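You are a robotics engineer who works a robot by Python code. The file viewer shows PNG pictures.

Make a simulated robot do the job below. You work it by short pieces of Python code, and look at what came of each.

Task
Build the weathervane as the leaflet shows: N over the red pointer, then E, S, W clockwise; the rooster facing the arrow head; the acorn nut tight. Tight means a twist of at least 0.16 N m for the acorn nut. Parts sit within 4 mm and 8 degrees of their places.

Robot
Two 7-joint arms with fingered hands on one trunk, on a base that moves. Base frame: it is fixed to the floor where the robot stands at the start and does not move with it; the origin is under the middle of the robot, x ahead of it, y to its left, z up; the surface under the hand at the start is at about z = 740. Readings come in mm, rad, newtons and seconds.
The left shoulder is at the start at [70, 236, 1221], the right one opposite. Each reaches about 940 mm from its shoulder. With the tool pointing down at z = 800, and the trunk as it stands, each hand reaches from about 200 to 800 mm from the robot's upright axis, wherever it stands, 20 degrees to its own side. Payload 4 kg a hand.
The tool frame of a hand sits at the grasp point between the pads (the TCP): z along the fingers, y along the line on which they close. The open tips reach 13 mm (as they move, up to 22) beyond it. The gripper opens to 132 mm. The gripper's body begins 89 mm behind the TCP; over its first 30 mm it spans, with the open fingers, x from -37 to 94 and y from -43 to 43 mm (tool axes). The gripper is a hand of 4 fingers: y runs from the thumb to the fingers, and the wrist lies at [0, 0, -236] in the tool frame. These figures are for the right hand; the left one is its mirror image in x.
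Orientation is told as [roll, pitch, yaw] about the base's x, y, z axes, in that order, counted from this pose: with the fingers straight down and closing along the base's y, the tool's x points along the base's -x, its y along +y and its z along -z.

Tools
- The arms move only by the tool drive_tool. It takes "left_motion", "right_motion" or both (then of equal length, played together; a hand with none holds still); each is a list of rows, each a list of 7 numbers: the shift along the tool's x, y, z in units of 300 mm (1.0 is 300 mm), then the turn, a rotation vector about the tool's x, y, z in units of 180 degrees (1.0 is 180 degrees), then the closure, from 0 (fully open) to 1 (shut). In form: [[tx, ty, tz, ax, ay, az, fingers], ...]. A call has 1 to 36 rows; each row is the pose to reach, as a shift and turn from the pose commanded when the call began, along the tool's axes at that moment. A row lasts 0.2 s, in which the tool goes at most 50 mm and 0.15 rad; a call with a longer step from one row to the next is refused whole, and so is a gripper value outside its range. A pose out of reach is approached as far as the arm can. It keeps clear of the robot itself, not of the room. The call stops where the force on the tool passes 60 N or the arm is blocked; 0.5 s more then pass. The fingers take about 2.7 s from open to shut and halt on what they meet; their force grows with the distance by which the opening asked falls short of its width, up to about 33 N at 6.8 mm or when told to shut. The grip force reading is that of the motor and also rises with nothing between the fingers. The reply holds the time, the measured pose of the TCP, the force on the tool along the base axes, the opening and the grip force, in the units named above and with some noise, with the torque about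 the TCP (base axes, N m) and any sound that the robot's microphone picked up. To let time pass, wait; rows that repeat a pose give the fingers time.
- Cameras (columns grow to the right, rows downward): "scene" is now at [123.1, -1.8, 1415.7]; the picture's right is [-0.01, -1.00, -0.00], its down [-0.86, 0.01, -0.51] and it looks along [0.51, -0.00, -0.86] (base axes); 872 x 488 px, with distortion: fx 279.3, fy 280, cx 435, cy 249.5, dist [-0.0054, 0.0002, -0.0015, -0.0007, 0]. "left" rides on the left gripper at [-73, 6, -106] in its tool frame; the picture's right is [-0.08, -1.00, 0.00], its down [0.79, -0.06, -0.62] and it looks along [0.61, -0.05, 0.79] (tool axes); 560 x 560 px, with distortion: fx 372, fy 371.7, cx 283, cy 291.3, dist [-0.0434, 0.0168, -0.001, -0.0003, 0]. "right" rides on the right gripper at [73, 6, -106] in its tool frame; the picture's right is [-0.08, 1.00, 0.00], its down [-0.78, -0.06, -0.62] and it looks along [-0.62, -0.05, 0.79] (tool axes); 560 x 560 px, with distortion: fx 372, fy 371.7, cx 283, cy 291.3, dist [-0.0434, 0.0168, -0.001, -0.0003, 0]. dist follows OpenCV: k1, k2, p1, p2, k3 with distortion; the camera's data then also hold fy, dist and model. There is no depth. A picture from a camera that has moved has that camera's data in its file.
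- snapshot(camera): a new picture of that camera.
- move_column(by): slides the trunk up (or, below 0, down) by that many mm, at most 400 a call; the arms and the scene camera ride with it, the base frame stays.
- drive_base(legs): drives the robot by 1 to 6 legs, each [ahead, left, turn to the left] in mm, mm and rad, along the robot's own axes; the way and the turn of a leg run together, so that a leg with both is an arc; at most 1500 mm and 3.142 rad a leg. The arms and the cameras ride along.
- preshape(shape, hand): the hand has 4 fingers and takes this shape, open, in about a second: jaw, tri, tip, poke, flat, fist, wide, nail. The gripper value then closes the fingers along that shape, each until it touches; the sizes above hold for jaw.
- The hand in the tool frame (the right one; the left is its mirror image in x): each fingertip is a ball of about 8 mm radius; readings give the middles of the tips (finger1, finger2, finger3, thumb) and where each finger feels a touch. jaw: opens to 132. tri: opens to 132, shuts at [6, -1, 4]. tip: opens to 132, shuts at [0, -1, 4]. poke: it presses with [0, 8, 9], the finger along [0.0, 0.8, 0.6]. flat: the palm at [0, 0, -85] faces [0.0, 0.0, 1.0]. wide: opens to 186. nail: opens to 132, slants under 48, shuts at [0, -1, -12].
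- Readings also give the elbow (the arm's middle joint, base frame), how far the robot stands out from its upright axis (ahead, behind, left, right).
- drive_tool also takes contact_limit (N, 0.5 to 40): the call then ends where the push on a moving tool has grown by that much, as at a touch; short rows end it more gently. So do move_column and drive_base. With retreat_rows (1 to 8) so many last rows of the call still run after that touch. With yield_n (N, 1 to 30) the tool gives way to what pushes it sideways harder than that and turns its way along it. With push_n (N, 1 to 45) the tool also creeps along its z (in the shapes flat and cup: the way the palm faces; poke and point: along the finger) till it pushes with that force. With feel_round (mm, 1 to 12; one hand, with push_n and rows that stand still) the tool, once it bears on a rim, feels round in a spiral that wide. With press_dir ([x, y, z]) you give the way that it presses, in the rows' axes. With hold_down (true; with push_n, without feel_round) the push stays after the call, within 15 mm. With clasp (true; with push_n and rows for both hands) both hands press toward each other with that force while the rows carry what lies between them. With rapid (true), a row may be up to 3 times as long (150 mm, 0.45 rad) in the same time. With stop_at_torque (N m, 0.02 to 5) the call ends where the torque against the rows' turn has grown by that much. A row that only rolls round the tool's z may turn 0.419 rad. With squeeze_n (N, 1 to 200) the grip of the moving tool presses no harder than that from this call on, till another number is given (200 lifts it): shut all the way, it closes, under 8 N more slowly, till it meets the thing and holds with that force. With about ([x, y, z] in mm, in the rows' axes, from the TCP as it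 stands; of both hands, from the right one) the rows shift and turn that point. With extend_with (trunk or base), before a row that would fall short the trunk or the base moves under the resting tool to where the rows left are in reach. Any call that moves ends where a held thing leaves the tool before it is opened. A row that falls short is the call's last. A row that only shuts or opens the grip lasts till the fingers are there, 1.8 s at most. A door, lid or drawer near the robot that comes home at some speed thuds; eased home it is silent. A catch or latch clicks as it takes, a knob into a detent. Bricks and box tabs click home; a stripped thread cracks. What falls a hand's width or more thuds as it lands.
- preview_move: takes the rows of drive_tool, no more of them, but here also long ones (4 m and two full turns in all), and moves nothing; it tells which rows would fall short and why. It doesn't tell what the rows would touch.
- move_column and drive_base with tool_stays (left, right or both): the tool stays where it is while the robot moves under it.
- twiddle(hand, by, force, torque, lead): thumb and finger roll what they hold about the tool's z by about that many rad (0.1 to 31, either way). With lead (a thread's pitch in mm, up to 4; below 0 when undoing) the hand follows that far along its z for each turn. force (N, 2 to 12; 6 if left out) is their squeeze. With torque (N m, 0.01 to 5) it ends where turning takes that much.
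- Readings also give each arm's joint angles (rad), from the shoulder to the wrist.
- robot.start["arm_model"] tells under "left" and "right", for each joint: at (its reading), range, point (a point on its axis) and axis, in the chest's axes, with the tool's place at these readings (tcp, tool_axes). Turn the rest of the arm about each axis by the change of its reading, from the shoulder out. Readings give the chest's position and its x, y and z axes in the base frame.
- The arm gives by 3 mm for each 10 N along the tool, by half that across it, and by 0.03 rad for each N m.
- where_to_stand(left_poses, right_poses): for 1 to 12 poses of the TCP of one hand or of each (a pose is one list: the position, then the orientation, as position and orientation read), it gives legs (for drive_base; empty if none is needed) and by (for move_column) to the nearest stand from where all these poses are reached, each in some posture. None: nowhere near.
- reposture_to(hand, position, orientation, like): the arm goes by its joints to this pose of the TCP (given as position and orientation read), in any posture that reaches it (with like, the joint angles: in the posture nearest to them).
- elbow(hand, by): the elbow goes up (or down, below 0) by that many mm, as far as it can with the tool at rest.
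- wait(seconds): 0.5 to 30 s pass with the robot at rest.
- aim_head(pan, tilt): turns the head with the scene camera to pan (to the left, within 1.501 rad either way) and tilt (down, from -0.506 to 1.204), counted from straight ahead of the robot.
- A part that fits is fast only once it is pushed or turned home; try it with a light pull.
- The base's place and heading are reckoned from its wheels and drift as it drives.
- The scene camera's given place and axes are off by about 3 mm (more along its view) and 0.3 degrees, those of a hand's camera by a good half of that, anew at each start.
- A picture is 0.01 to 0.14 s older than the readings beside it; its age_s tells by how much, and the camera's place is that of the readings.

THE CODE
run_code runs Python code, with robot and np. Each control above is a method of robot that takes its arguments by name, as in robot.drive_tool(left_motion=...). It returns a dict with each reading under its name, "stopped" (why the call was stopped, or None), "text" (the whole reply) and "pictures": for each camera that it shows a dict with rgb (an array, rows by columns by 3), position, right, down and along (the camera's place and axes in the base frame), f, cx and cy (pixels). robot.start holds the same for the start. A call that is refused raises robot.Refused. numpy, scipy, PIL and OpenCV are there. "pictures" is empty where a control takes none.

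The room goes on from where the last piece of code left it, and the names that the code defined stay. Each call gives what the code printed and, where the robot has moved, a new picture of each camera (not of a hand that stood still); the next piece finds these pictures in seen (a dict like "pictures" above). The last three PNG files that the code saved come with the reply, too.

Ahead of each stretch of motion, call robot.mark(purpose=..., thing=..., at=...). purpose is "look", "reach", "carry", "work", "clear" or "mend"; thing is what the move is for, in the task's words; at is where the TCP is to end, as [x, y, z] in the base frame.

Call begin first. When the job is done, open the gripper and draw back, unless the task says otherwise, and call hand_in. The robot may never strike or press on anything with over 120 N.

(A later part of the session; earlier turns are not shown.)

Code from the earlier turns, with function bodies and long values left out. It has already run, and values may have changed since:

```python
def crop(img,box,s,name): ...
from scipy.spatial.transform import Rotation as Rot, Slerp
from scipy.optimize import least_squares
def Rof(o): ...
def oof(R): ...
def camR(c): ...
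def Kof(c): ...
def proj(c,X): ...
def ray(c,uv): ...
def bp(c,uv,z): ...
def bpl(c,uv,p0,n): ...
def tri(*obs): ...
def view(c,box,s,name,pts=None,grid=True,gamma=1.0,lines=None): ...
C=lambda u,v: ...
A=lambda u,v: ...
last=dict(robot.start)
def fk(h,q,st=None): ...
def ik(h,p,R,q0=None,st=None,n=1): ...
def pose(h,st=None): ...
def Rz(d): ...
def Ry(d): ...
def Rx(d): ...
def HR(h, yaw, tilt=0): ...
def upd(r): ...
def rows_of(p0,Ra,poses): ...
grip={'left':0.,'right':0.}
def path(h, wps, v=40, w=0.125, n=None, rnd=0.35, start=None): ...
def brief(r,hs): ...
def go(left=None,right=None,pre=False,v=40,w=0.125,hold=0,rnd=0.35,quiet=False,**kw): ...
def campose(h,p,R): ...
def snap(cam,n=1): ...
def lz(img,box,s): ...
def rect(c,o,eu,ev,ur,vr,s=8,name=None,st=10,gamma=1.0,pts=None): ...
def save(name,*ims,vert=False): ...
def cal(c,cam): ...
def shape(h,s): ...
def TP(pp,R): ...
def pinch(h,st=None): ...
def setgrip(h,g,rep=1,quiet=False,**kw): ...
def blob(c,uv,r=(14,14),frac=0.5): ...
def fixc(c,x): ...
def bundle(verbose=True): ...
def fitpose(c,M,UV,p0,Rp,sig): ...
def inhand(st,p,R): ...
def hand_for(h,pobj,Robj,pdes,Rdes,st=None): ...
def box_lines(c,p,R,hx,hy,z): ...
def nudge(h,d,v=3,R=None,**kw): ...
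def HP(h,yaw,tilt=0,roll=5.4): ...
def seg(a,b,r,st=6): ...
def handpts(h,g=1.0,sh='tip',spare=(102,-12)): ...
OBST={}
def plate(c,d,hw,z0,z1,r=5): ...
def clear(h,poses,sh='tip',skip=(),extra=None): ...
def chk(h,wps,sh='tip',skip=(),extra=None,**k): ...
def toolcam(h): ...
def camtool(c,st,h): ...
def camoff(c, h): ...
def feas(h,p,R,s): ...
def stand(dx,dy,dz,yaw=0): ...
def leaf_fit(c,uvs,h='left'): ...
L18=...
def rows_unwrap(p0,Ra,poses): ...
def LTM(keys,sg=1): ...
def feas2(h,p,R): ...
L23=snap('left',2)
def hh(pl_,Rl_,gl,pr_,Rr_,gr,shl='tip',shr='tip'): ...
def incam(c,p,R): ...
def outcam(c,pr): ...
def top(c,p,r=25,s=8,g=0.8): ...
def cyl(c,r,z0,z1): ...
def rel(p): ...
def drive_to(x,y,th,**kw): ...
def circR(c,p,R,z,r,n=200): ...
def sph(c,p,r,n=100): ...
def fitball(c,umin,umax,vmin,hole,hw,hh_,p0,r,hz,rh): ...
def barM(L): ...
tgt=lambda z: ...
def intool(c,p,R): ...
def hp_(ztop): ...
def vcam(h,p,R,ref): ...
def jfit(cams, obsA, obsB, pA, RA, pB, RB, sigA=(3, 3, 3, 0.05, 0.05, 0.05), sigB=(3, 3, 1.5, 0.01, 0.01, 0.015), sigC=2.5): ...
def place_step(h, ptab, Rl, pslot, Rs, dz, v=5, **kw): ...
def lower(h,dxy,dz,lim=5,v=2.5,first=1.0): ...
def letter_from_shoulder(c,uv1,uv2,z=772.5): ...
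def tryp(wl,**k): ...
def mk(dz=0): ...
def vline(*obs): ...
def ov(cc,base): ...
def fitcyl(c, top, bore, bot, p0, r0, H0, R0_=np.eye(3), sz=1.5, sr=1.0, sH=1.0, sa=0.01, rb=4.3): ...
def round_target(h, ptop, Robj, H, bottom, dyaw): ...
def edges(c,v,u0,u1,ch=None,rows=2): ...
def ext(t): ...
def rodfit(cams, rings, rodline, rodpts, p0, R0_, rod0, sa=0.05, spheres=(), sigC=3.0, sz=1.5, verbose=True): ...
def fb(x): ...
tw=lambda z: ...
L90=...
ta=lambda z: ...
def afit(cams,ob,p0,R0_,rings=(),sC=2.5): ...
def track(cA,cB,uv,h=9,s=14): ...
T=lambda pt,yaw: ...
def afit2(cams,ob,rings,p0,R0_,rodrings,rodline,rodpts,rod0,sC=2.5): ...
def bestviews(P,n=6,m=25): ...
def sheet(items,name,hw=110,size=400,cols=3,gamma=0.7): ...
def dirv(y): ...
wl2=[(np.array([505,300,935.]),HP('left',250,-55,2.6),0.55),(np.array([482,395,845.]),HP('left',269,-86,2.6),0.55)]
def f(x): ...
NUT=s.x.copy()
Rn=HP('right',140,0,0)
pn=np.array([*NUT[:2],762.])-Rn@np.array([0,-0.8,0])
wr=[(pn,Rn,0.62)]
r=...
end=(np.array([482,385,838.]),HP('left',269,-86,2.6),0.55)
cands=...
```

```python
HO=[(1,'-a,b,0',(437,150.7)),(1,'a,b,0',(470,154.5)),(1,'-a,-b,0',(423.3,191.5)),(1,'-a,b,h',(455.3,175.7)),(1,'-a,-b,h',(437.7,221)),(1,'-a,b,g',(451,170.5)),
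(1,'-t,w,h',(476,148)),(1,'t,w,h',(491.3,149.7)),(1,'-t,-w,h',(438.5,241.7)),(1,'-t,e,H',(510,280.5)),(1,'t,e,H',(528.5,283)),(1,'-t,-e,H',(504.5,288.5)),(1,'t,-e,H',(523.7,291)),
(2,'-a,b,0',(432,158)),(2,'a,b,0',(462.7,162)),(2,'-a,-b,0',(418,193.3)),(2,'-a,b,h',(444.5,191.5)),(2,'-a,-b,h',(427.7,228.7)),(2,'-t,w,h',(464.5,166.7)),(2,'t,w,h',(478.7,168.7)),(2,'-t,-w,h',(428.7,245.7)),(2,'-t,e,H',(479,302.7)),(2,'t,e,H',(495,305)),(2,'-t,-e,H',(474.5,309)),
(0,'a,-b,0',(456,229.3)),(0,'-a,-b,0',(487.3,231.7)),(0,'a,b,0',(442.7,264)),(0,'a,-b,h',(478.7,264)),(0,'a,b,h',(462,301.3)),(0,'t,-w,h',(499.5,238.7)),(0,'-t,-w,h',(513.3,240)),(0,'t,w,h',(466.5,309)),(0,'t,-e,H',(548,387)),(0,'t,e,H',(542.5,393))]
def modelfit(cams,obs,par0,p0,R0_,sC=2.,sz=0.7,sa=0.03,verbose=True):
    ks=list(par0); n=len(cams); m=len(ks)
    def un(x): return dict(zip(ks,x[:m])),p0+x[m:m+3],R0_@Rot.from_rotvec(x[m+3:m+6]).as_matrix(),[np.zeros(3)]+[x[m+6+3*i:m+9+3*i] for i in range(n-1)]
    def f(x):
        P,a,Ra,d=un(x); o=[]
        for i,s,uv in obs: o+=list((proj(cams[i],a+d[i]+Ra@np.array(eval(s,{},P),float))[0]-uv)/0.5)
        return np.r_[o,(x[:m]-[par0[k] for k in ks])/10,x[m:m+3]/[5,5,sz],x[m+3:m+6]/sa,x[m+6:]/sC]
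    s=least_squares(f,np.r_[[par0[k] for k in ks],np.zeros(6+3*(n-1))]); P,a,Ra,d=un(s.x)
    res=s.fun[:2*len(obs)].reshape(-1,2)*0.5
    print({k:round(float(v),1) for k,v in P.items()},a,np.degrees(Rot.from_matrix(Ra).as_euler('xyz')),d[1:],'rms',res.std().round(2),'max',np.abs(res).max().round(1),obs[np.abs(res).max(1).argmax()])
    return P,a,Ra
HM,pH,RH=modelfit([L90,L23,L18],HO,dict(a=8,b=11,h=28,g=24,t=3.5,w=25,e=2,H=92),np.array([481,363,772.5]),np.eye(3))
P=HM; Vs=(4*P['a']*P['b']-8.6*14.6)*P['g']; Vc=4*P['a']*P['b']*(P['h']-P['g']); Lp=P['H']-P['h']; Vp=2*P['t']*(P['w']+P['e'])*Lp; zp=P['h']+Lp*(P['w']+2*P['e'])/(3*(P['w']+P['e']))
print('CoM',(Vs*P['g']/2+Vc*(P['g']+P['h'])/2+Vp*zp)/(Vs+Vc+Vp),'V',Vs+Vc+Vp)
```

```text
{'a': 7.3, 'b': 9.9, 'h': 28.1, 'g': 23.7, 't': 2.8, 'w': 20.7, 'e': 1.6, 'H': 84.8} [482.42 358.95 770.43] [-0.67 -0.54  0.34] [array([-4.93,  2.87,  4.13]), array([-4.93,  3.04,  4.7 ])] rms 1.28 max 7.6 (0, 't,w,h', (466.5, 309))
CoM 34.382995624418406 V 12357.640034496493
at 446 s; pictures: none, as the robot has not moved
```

```python
HO=[o for o in HO if not(o[0]==0 and o[1]=='t,w,h')]
HM,pH,RH=modelfit([L90,L23,L18],HO,dict(a=8,b=11,h=28,g=24,t=3.5,w=25,e=2,H=92),np.array([481,363,772.5]),np.eye(3),sz=0.3,sC=3,sa=0.01)
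P=HM; Vs=(4*P['a']*P['b']-8.6*14.6)*P['g']; Vc=4*P['a']*P['b']*(P['h']-P['g']); Lp=P['H']-P['h']; Vp=2*P['t']*(P['w']+P['e'])*Lp; zp=P['h']+Lp*(P['w']+2*P['e'])/(3*(P['w']+P['e']))
print('CoM',(Vs*P['g']/2+Vc*(P['g']+P['h'])/2+Vp*zp)/(Vs+Vc+Vp),'V',Vs+Vc+Vp)
for tl in(-86,-90):
    w=[cands['d'][0],(np.array([482,385,832.]),HP('left',269,tl,2.6),0.55),(np.array([482,364,815.]),HP('left',270,tl,2.6),0.6),(np.array([482,364,870.]),HP('left',270,tl,2.6),0.6),(np.array([480,150,960.]),HP('left',270,tl,2.6),0.6)]
    tryp(w,v=38,w=0.145)
```

```text
{'a': 7.4, 'b': 10.0, 'h': 28.5, 'g': 23.4, 't': 2.9, 'w': 21.4, 'e': 1.6, 'H': 84.6} [483.3  358.6  772.32] [0.15 0.12 0.46] [array([-5.17,  2.72,  0.06]), array([-5.44,  2.73,  1.13])] rms 0.57 max 1.5 (1, '-t,-w,h', (438.5, 241.7))
CoM 34.532694898064314 V 12896.184957554091
every row is in reach
every row is in reach
at 446 s; pictures: scene
```

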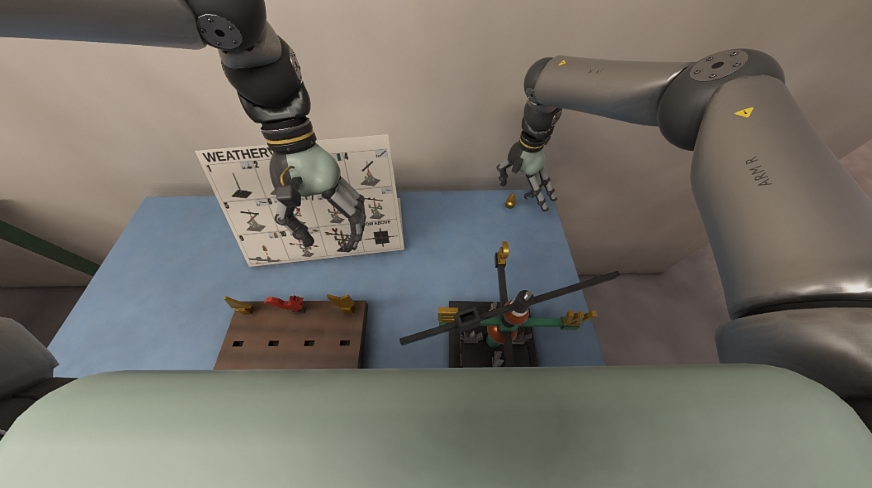

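```python
OBST['head']=np.array([[483.3,358.6+y,772.4+z,4] for z in np.arange(30,86,5) for y in np.linspace(-1,1,5)*(19.5-(z-28.5)*0.33)]+[[483.3,358.6+y,772.4+z,8] for z in(6,14,22) for y in(-4,4)])
wl2=[cands['d'][0],(np.array([483,379,826.]),HP('left',269.5,-87,2.6),0.58)]
chk('left',wl2,'jaw',skip=('leafL','leafN','leafF','leafR'))
r=go(left=wl2,right=wr,pre=True,v=30,w=0.12)
if 'every row' in r['text']:
    r=go(left=wl2,right=wr,v=30,w=0.12)
    R103=cal(snap('right',3),'right'); L103=cal(snap('left',3),'left')
    view(R103,(180,170,380,400),4.5,'r.png',gamma=0.7); view(L103,(200,110,380,400),3.6,'l.png',gamma=0.7)
```

```text
clear {'head': (18, 46)}
20 rows: every row is in reach
left fingertips at the last pose, as now bent (base frame): [[519.0, 375.0, 848.0], [520.0, 376.0, 825.0], [519.0, 377.0, 802.0], [442.0, 375.0, 825.0]]
right fingertips at the last pose, as now bent (base frame): [[773.0, -408.0, 774.0], [797.0, -344.0, 757.0], [738.0, -378.0, 773.0], [846.0, -285.0, 758.0]]
left p [483.  380.4 823.5] o [  8.65 -87.15 -96.37] F [-0.2, -0.4, -0.8] T [-0.01, 0.03, 0.0] w 56.2 g 0.0 q [ 1.02  1.13 -2.18  0.83 -0.74  1.97  1.33]
right p [ 822.  -315.9  763.8] o [  0.11   0.17 139.97] F [-0.6, 0.2, 0.6] T [-0.01, 0.01, 0.01] w 51.1 g 0.1 q [ 1.54  0.23 -2.25  0.79 -1.02  0.43 -1.75]
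  | left joints allow a turn about the tool's z of: [5.934, -1.745]
  | right joints allow a turn about the tool's z of: [5.411, -1.396]
at 451 s; pictures: scene, right, left, r.png, l.png
```

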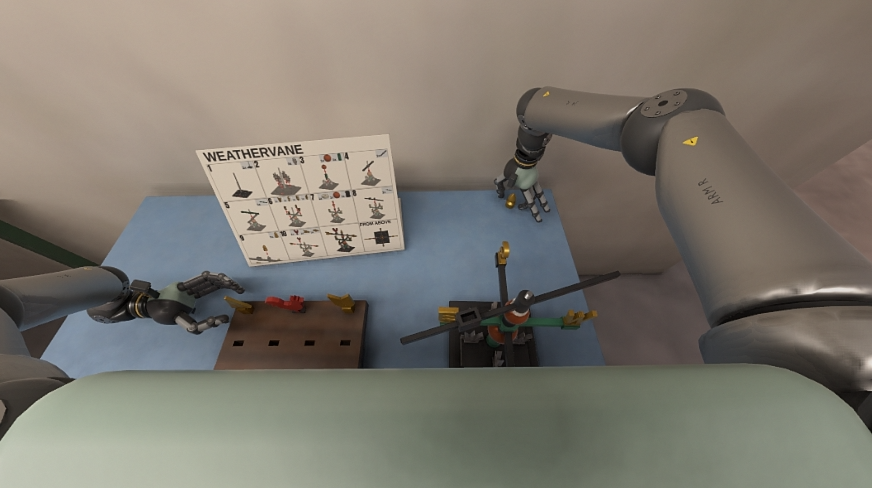

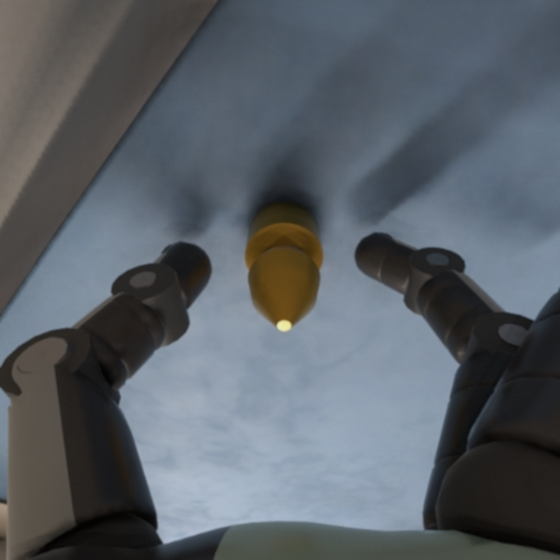

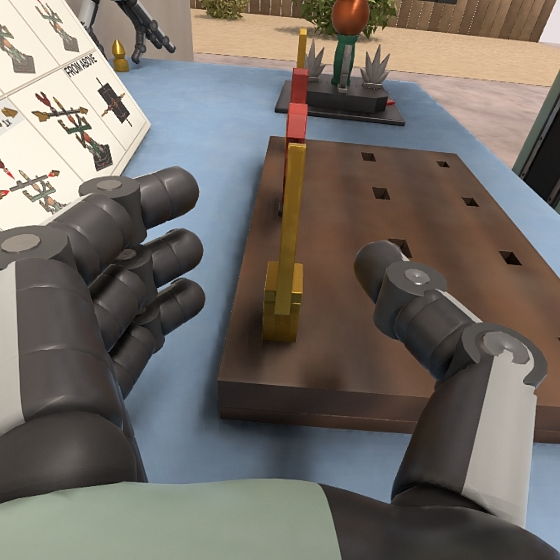

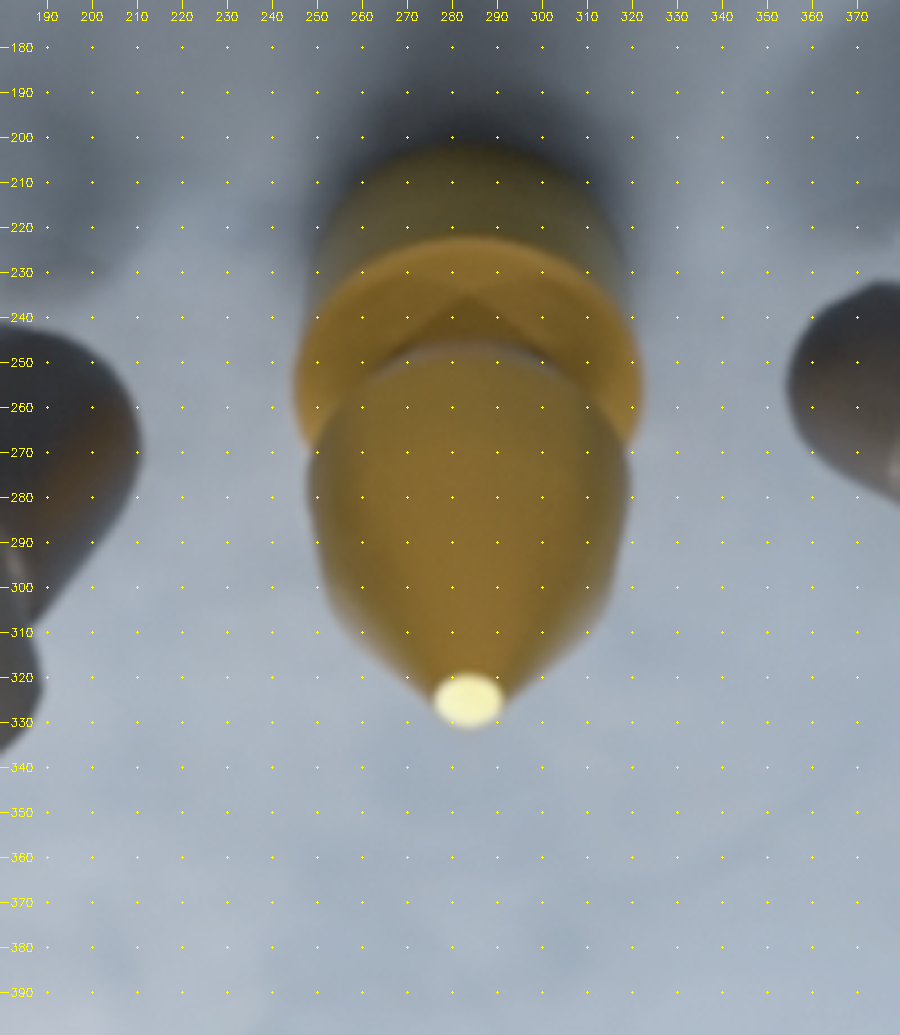

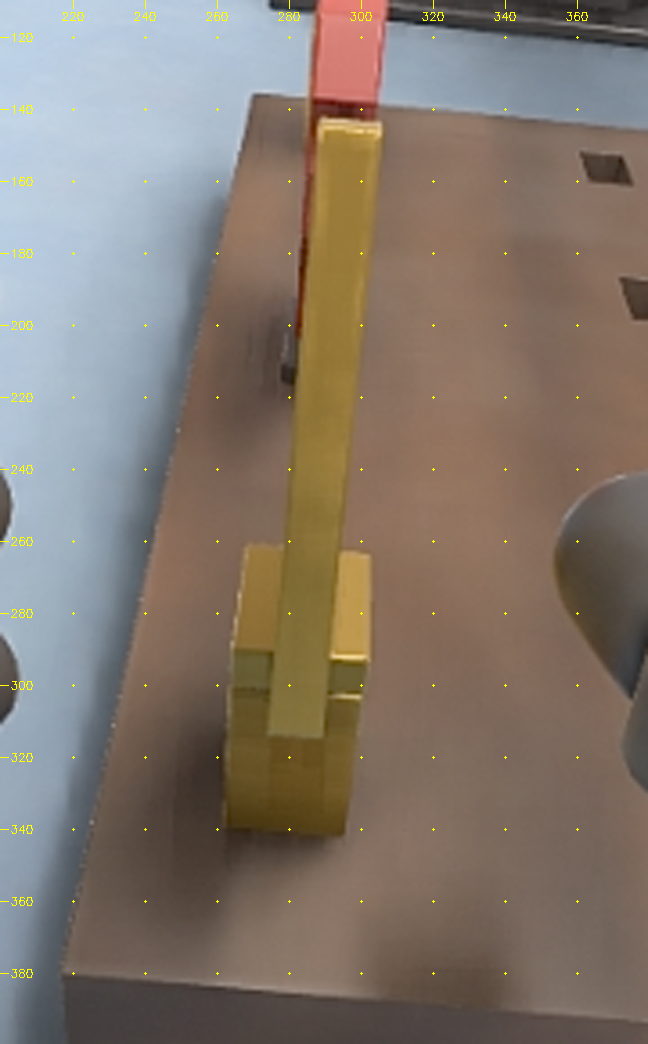

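```python
def mp(P,s): return np.array(eval(s,{},dict(P)),float)
oH=[('a,b,0',(262.3,339.7)),('-a,b,0',(295.5,341.7)),('a,b,h',(264.5,290)),('-a,b,h',(302.3,293)),('a,-b,h',(268,261)),('-a,-b,h',(302.7,263.3)),('t,w,h',(274.3,313.7)),('-t,w,h',(289.7,314.7)),('t,e,H',(288.3,145.5)),('-t,e,H',(305.5,146.5))]
pH1,RH1,x,res=fitpose(L103,[mp(HM,s) for s,_ in oH],[u for _,u in oH],pH,np.eye(3),(4,4,2,.02,.02,.03)); print(pH1,np.degrees(x[3:]),np.round(res,1).tolist())
def f(x):
    P=np.array([x[0],x[1],x[5]]); b=ext(circR(R103,P,np.eye(3),0,x[2])); t=ext(circR(R103,P,np.eye(3),x[3],x[2])); tip=proj(R103,P+[0,0,x[4]])[0]
    return [(b['v0']-200.7)/2,t['u0']-244.7,t['u1']-322.7,t['v0']-222,*(tip-[283.6,325.2]),(x[4]-52.2)/2,(x[2]-14)*2,(x[3]-16.6),(x[5]-740)/1.5]
s=least_squares(f,[*NUT,740]); print(s.x,np.round(s.fun,1)); NUT=s.x.copy()
print('pinch R',pinch('right'),last['right_fingertips'],'pinch L',pinch('left'))
p,R=pose('right'); ft=np.array(last['right_fingertips']); print(proj(R103,np.array([p+R@ft[1],p+R@ft[3]])))
```

```text
[480.38 365.   778.89] [-1.08  0.05  0.27] [[0.4, -1.3], [-0.3, -0.7], [0.5, 1.8], [-0.6, 1.7], [0.6, 0.4], [-0.8, 0.8], [0.2, -0.9], [0.0, -0.7], [-0.4, -0.7], [0.4, -0.1]]
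[ 820.77 -315.8    14.01   16.68   52.44  740.09] [ 0.2 -0.  -0.  -0.1  0.  -0.   0.1  0.   0.1  0.1]
pinch R [ 822.33 -315.6   759.3 ] [[22.9, 101.8, -12.1], [0.1, 33.3, 5.1], [-23.4, 101.4, -10.8], [0.0, -34.2, 3.9]] pinch L [482.29 375.81 822.57]
[[376.14 251.51]
 [185.99 265.62]]
at 451 s; pictures: none, as the robot has not moved
```

```python
HO2=HO+[(3,s,u) for s,u in oH]
HO2=[({0:1,1:2,2:3,3:0}[i],s,u) for i,s,u in HO2]
HM,pH1,RH1=modelfit([L103,L90,L23,L18],HO2,HM,np.array([481,361,772.5]),np.eye(3),sz=2,sC=3,sa=0.015)
print([bp(L103,u,772.5) for u in[(217,380),(269.7,135.5),(262.3,339.7),(295.5,341.7)]])
S103=cal(snap('scene',3),'scene')
print(tri([L103,S103],[(297,145),(225.5,297.5)]) if False else '')
view(S103,(205,280,265,330),14,'s.png',gamma=0.7,pts=proj(S103,np.array([pH1+mp(HM,s) for s in['0,0,H','-t,w,h','-t,-w,h','-a,-b,0','-a,b,0']])))
```

```text
{'a': 7.7, 'b': 10.3, 'h': 29.6, 'g': 24.4, 't': 2.9, 'w': 22.1, 'e': 1.6, 'H': 87.2} [480.36 361.38 774.41] [0.02 0.01 0.52] [array([ 0.34, -0.06, -7.13]), array([-0.35, -1.86, -6.93]), array([-0.6 , -2.63, -5.83])] rms 0.65 max 2.1 (2, '-t,-w,h', (438.5, 241.7))
[array([505.12, 395.03, 772.5 ]), array([505.33,  84.5 , 772.5 ]), array([488.06, 370.35, 772.5 ]), array([472.33, 369.9 , 772.5 ])]
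at 451 s; pictures: s.png
```

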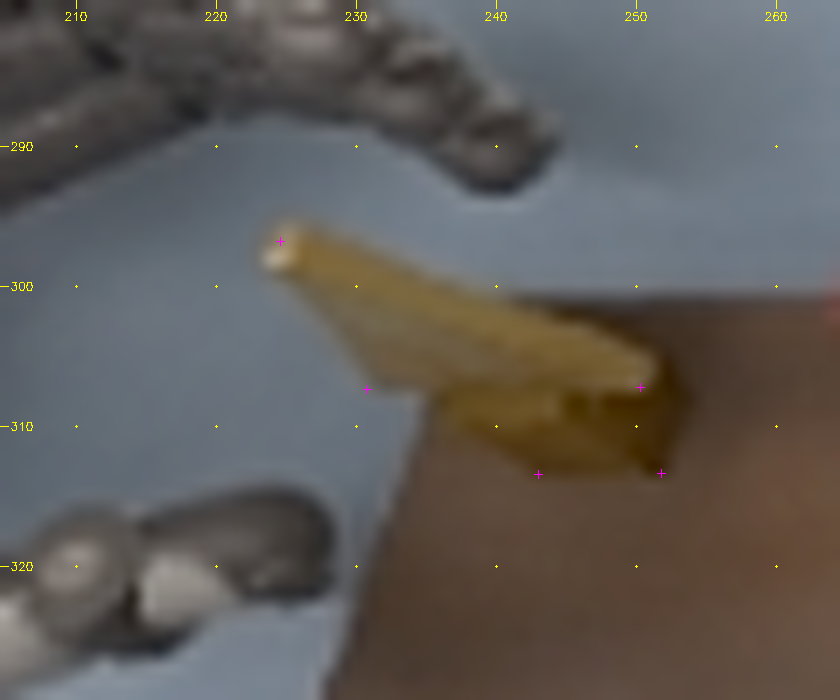

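```python
sc=1.025; HM={k:v*sc for k,v in HM.items()}
robot.mark(purpose='reach',thing='acorn nut and arrow head',at=[820.5,-316.1,755.3])
wl=[(np.array([481,363.4,813.]),HP('left',270.5,-87,2.6),0.72)]; wr=[(np.array([820.4,-316.1,754.8]),Rn,0.68)]
r=go(left=wl,right=wr,pre=True,v=4)
if 'every row' in r['text']:
    r=go(left=wl,right=wr,v=4,contact_limit=3)
    print(pinch('left'),pinch('right'))
    R104=cal(snap('right',3),'right'); L104=cal(snap('left',3),'left')
    view(R104,(180,170,380,400),4,'r.png',gamma=0.7); view(L104,(200,110,380,400),3.2,'l.png',gamma=0.7)
```

```text
7 rows: every row is in reach
left fingertips at the last pose, as now bent (base frame): [[516.0, 358.0, 837.0], [516.0, 359.0, 814.0], [516.0, 361.0, 791.0], [443.0, 356.0, 814.0]]
right fingertips at the last pose, as now bent (base frame): [[772.0, -408.0, 765.0], [798.0, -341.0, 748.0], [736.0, -379.0, 764.0], [842.0, -289.0, 749.0]]
left p [481.2 364.2 814.4] o [ -3.09 -87.32 -84.11] F [0.5, -0.2, -0.3] T [-0.03, -0.04, 0.03] w 36.9 g 0.1 q [ 0.95  1.16 -2.05  0.9  -0.72  1.88  1.4 ]
right p [ 820.3 -315.4  754.9] o [ -0.29  -0.29 140.03] F [-0.7, -0.3, 0.8] T [0.0, 0.03, -0.01] w 41.7 g 0.1 q [ 1.52  0.23 -2.25  0.78 -1.01  0.44 -1.75]
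STOPPED stopped in row 7 (right hand): the force on the tool changed by as much as was asked; the commanded pose now lies on the row's line, as far along as the tool got
  | left joints allow a turn about the tool's z of: [6.109, -1.745]
  | right joints allow a turn about the tool's z of: [5.585, -1.396]
  | stopped in row 7 (right hand): the force on the tool changed by as much as was asked; the commanded pose now lies on the row's line, as far along as the tool got
[481.34 360.4  814.32] [ 821.61 -314.11  749.86]
at 453 s; pictures: scene, right, left, r.png, l.png
```

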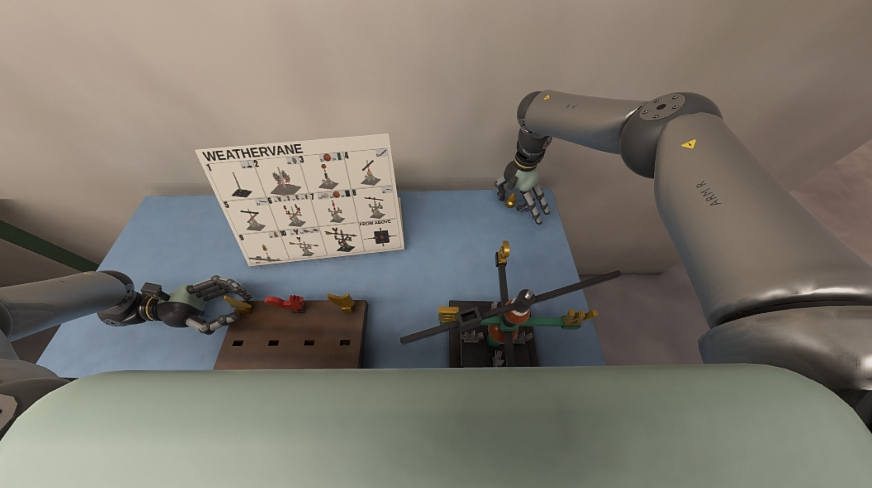

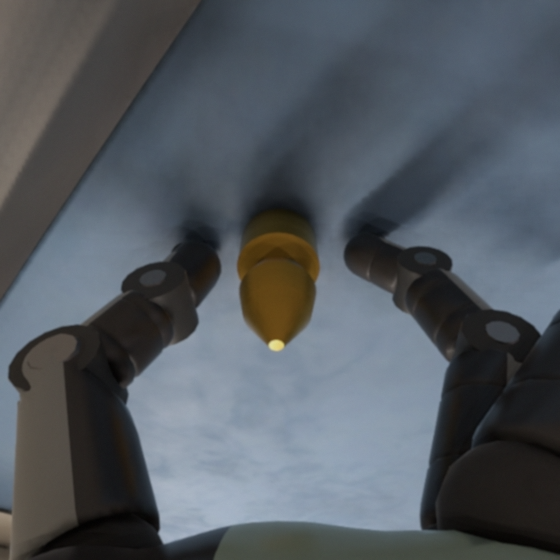

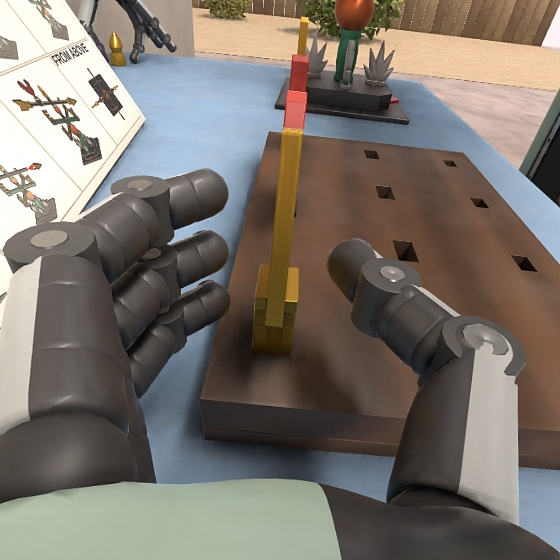

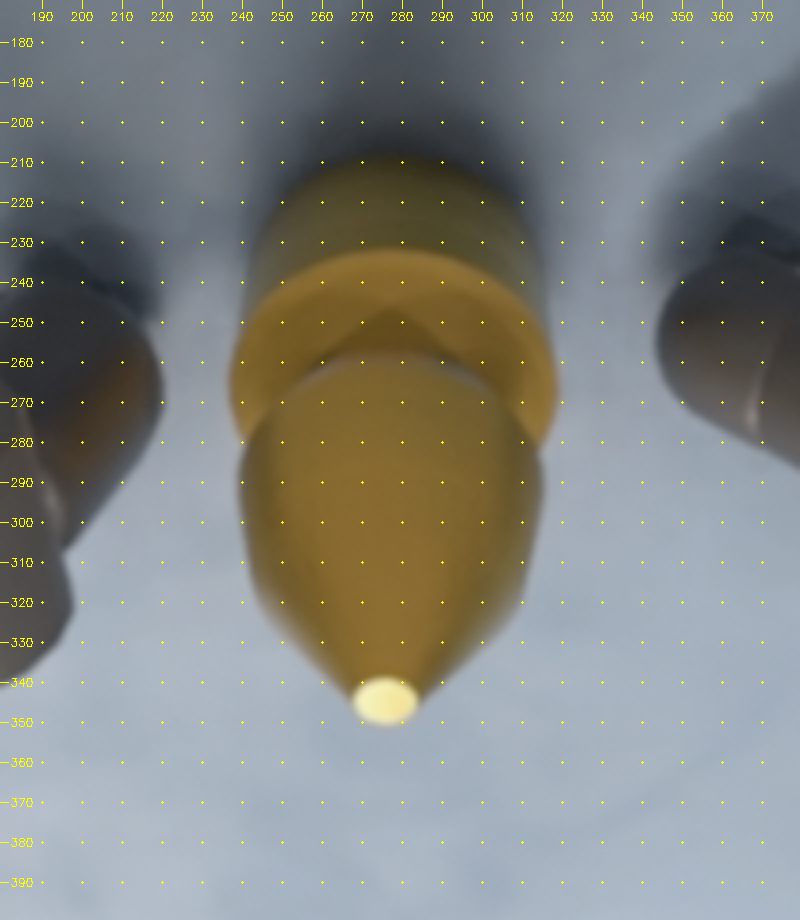

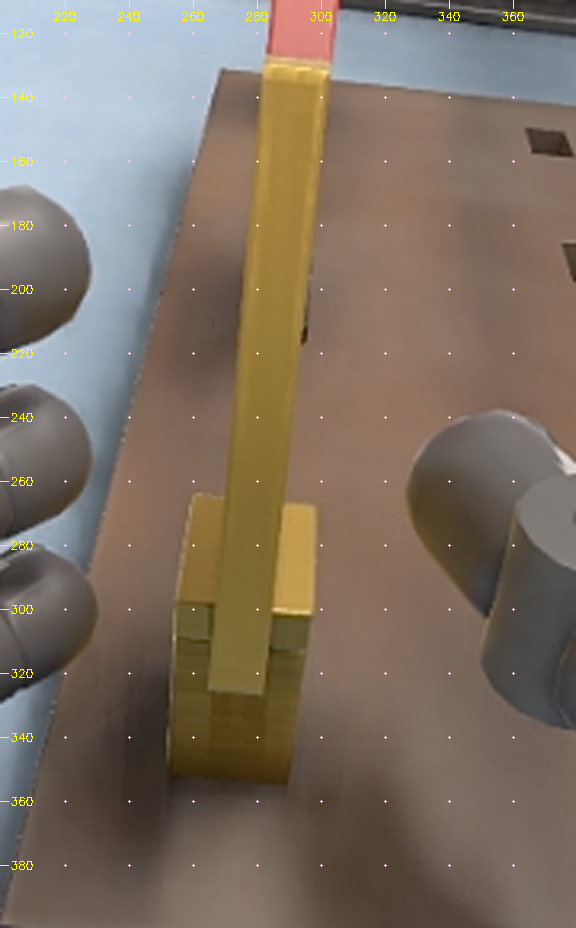

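```python
def nutfit(c,u0,u1,v0,tip,vb,p0,R0_=np.eye(3),sa=0.003,sz=1.5):
    def f(x):
        R=Rot.from_rotvec([x[3],x[4],0]).as_matrix()@R0_; P=x[:3]; b=ext(circR(c,P,R,0,14.0)); t=ext(circR(c,P,R,16.7,14.0)); tp=proj(c,P+R[:,2]*52.4)[0]
        return np.r_[np.array([0 if vb is None else (b['v0']-vb)/2,t['u0']-u0,t['u1']-u1,t['v0']-v0,*(tp-tip)])/0.4,(x[:2]-p0[:2])/8,(x[2]-p0[2])/sz,x[3:]/sa]
    s=least_squares(f,np.r_[p0,0,0]); R=Rot.from_rotvec([s.x[3],s.x[4],0]).as_matrix()@R0_
    print('nut',s.x[:3],np.degrees(R[:2,2]),np.round(s.fun[:6]*0.4,1)); return s.x[:3],R
pN,RN=nutfit(R104,236.7,319.3,231.7,(275.9,344.8),207.5,np.array([820.8,-315.8,740]))
p,R=pose('right'); d=R.T@(pN-pinch('right')); print('nut rel pinch (tool)',d)
oH=[('a,b,0',(252,352)),('-a,b,0',(289.7,354.5)),('a,b,h',(254.3,297.5)),('-a,b,h',(297.3,301)),('a,-b,h',(259.3,264)),('-a,-b,h',(298.7,267.5)),('t,w,h',(264.7,325)),('-t,w,h',(282,326.3)),('t,e,H',(282.7,131.5)),('-t,e,H',(302.5,133))]
pH2,RH2,x,res=fitpose(L104,[mp(HM,s) for s,_ in oH],[u for _,u in oH],pH1,np.eye(3),(4,4,3,.02,.02,.03)); print(pH2,np.degrees(x[3:]),np.abs(res).max(),'pinch in part',RH2.T@(pinch('left')-pH2))
```

```text
nut [ 821.53 -316.75  739.54] [-0.01  0.01] [ 0.3 -0.   0.  -0.2 -0.   0. ]
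nut rel pinch (tool) [ 1.69  2.13 10.3 ]
[480.6  358.95 771.05] [-1.02 -0.2   0.43] 2.117584786874545 pinch in part [ 0.89  0.67 43.29]
at 453 s; pictures: none, as the robot has not moved
```

```python
def camtool(h,n=8):
    P=[];M=[]
    for i in range(n):
        r=robot.snapshot(camera=h); upd(r); c=cal(r['pictures'][h],h); p,R=pose(h)
        P.append(R.T@(c['position']-p)); M.append(R.T@camR(c))
    return np.mean(P,0),Rot.from_matrix(np.array(M)).mean().as_matrix(),np.std(P,0)
CT={h:camtool(h) for h in('left','right')}; print(CT['left'][0],CT['left'][2],CT['right'][0],CT['right'][2])
def intool(h,c,p,R=np.eye(3)):
    a,B=incam(c,p,R); return CT[h][0]+CT[h][1]@a,CT[h][1]@B
print('nut in tool',intool('right',R104,pN)[0],last['right_fingertips'])
print('head in tool',intool('left',L104,pH2+[0,0,43])[0],last['left_fingertips'])
```

```text
[ -75.66    3.84 -112.21] [0. 0. 0.] [  73.26    7.58 -106.15] [0. 0. 0.]
nut in tool [ 1.89  0.33 15.35] [[22.5, 102.5, -13.5], [-0.1, 28.9, 5.4], [-23.2, 102.4, -12.5], [0.5, -32.5, 4.7]]
head in tool [ 0.11 -0.85  5.22] [[-23.0, 26.8, 4.7], [0.0, 26.9, 4.7], [23.5, 26.2, 4.8], [-0.2, -27.0, 2.9]]
at 453 s; pictures: none, as the robot has not moved
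```

```python
p,R=pose('right'); ft=np.array(last['right_fingertips'])
view(R104,(150,190,410,370),4,'r.png',gamma=0.7,pts=proj(R104,np.array([p+R@ft[1],p+R@ft[3],p+R@[0,0,4.5],pN+[0,0,10.5]])),lines=[circR(R104,pN,RN,16.7,14),sph(R104,p+R@ft[1],7.8,100),sph(R104,p+R@ft[3],9.3,100)])
print(p,R104['position'],p+R@CT['right'][0])
```

```text
[ 820.3 -315.4  754.9] [ 871.64 -369.01  860.64] [ 871.64 -369.01  860.64]
at 453 s; pictures: r.png
```

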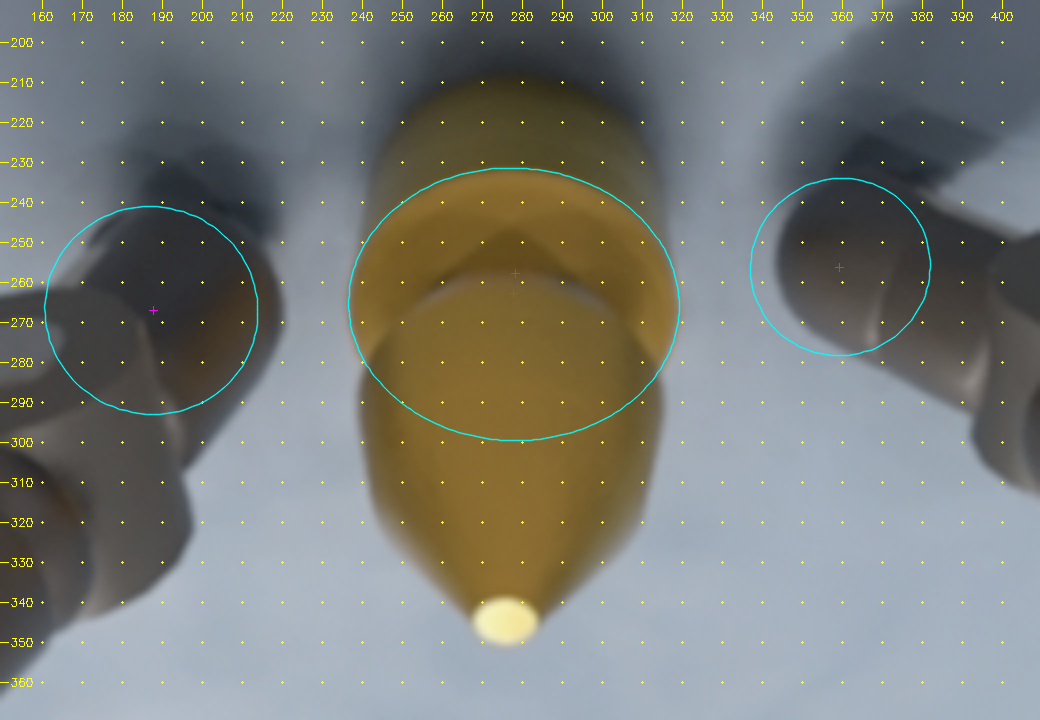

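```python
pr,Rr=pose('right'); pl,Rl=pose('left')
pr1=pr+Rr@np.array([1.6,-1.0,-0.5]); pl1=pl+np.array([0,0,-2.0])
mr=rows_of(pr,Rr,[(pr1,Rr,0.69),(pr1,Rr,0.70),(pr1,Rr,1.),(pr1,Rr,1.),(pr1,Rr,1.),(pr1,Rr,1.)])
ml=rows_of(pl,Rl,[(pl1,Rl,0.75),(pl1,Rl,0.78),(pl1,Rl,1.),(pl1,Rl,1.),(pl1,Rl,1.),(pl1,Rl,1.)])
r=upd(robot.drive_tool(left_motion=ml,right_motion=mr,squeeze_n=14)); grip['left']=grip['right']=1.; brief(r,['left','right']); print(r['left_fingertips'],r['right_fingertips'])
R105=cal(snap('right',3),'right'); L105=cal(snap('left',3),'left')
view(R105,(180,170,380,400),4,'r.png',gamma=0.7); view(L105,(200,110,380,400),3.2,'l.png',gamma=0.7)
```

```text
left p [479.4 364.7 812.5] o [ -3.04 -87.09 -84.17] F [-0.4, -0.5, 0.8] T [0.02, -0.02, -0.01] w 3.6 g 13.9 q [ 0.95  1.16 -2.05  0.89 -0.72  1.88  1.4 ]
right p [ 820.6 -316.   755. ] o [ -0.4   -0.29 140.03] F [-0.2, 0.2, 0.1] T [-0.05, -0.01, 0.03] w 20.9 g 14.2 q [ 1.52  0.23 -2.25  0.78 -1.01  0.44 -1.75]
  | left_touch: [[-22.6, 1.3, 5.3], [-0.4, 1.9, 4.3], [23.2, 7.0, 5.4], [0.3, -4.5, 3.9]]
  | right_touch: [-, [0.6, 14.7, 5.3], -, [0.1, -13.2, 4.3]]
  | left joints allow a turn about the tool's z of: [6.109, -1.745]
  | right joints allow a turn about the tool's z of: [5.585, -1.396]
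[[-22.6, 7.8, 5.1], [0.1, 8.4, 5.2], [23.1, 13.0, 4.9], [-0.6, -10.5, 2.1]] [[22.6, 83.1, 2.5], [-0.4, 19.0, 4.9], [-23.5, 84.3, 1.8], [-0.3, -19.2, 4.4]]
at 456 s; pictures: scene, right, left, r.png, l.png
```

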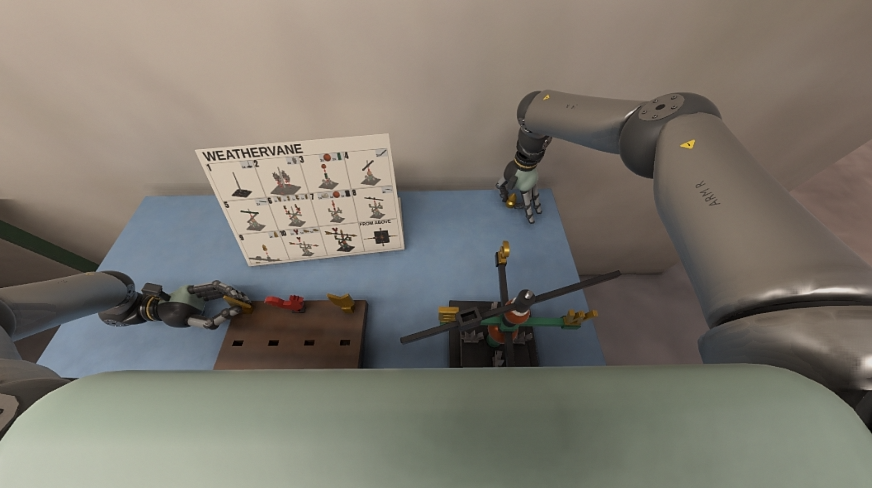

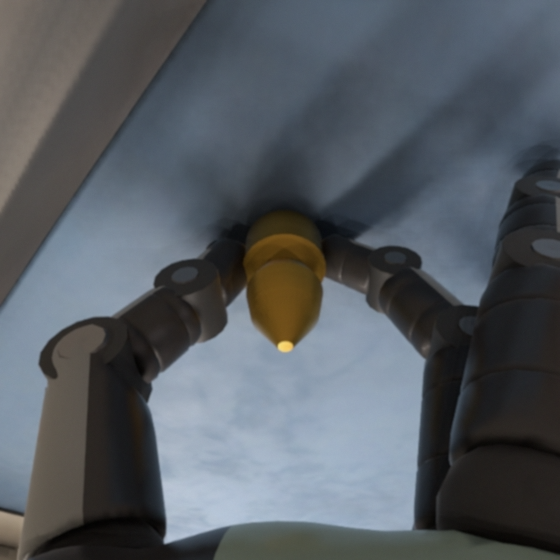

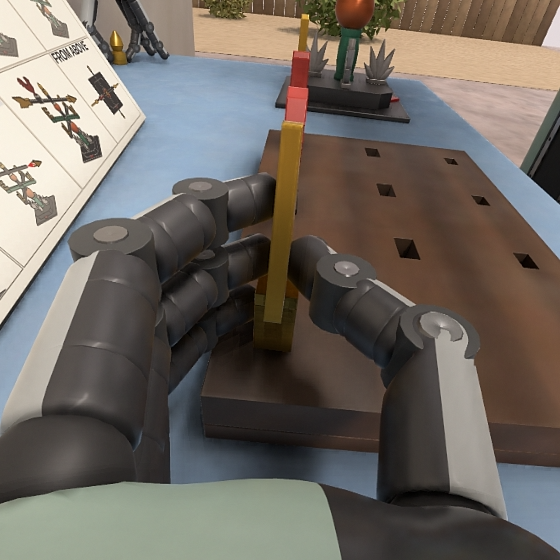

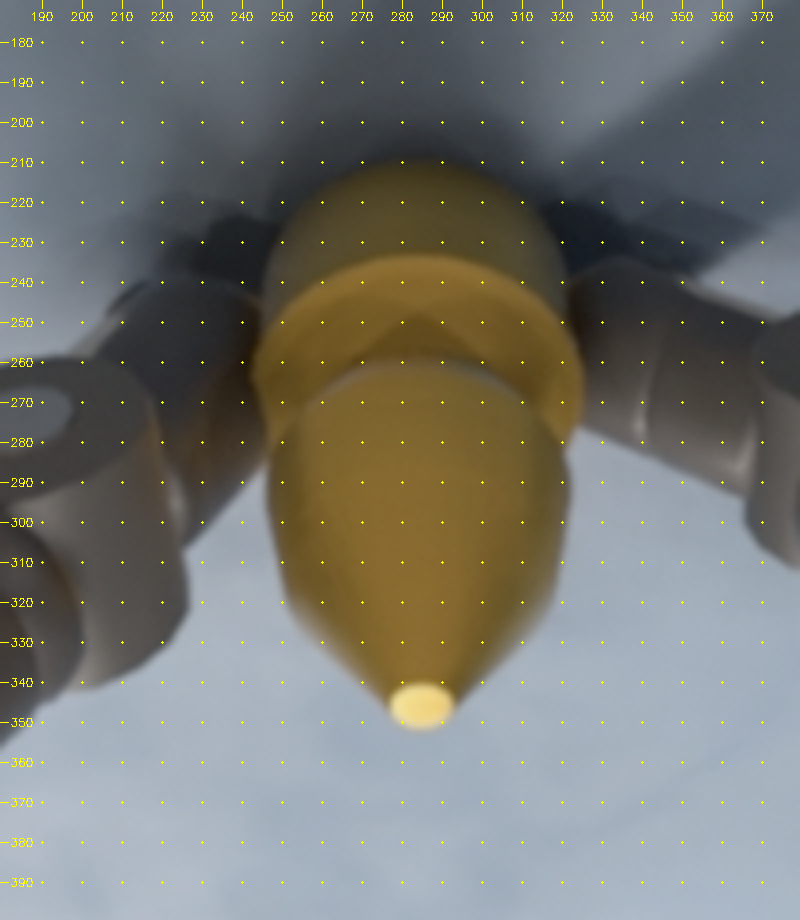

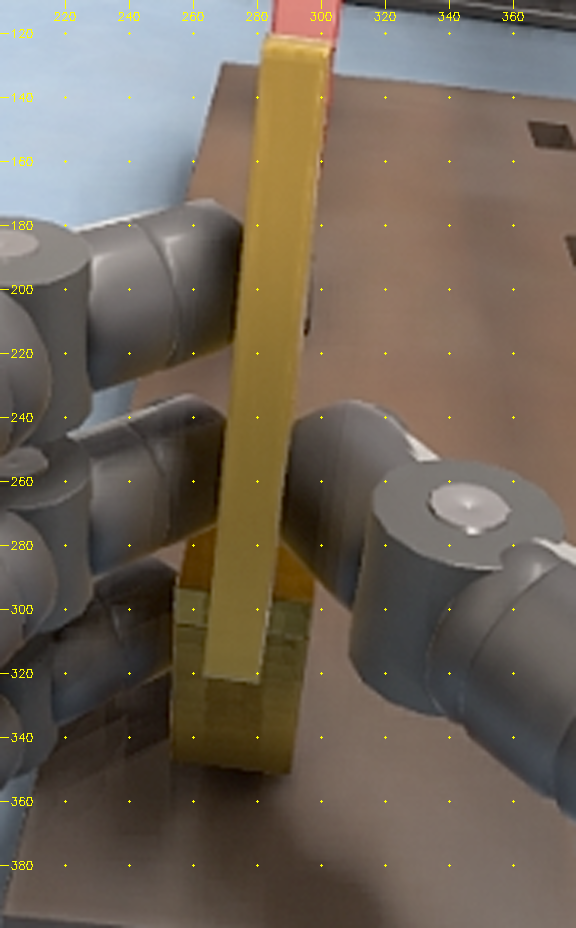

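```python
robot.mark(purpose='carry',thing='acorn nut and arrow head',at=[408,-212,1080])
pr,Rr=pose('right'); pl,Rl=pose('left')
r=go(left=[(pl+[0.5,0,36],Rl,1.)],right=[(pr+[0,0,36],Rr,1.)],v=5,contact_limit=8)
print(r['left_fingertips'],r['right_fingertips'])
R106=cal(snap('right',3),'right'); L106=cal(snap('left',3),'left')
print(track(R105,R106,(284.7,346),12),track(R105,R106,(284,240),12),track(L105,L106,(272,322),10))
view(R106,(180,170,380,400),4,'r.png',gamma=0.7); view(L106,(200,110,380,440),3.2,'l.png',gamma=0.7)
```

```text
left p [480.7 364.1 848.7] o [ -2.64 -87.03 -84.57] F [0.2, 0.8, 0.5] T [0.0, -0.04, 0.0] w 3.5 g 13.8 q [ 1.1   1.27 -2.11  1.05 -0.74  1.82  1.44]
right p [ 821.1 -314.3  791.2] o [ -0.4   -0.29 140.03] F [-0.7, 0.4, -1.1] T [0.01, 0.02, -0.02] w 20.9 g 13.8 q [ 1.6   0.27 -2.23  0.86 -1.06  0.43 -1.74]
  | left_touch: [[-22.7, 2.1, 5.0], [0.1, 2.4, 5.4], [23.1, 7.2, 4.8], [0.9, -3.5, 3.8]]
  | right_touch: [-, [0.0, 14.3, 5.6], -, [0.5, -12.9, 3.7]]
  | left joints allow a turn about the tool's z of: [6.283, -1.92]
  | right joints allow a turn about the tool's z of: [5.236, -1.396]
[[-22.6, 7.8, 5.1], [0.1, 8.4, 5.2], [23.1, 13.0, 4.9], [0.6, -11.0, 2.7]] [[22.6, 83.1, 2.5], [-0.4, 19.0, 4.9], [-23.5, 84.3, 1.8], [-0.3, -19.2, 4.4]]
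(array([-0.  ,  0.01]), np.float32(0.9985216)) (array([ 0.05, -0.37]), np.float32(0.94677526)) (array([  2.83, -10.81]), np.float32(0.41968253))
at 458 s; pictures: scene, right, left, r.png, l.png
```

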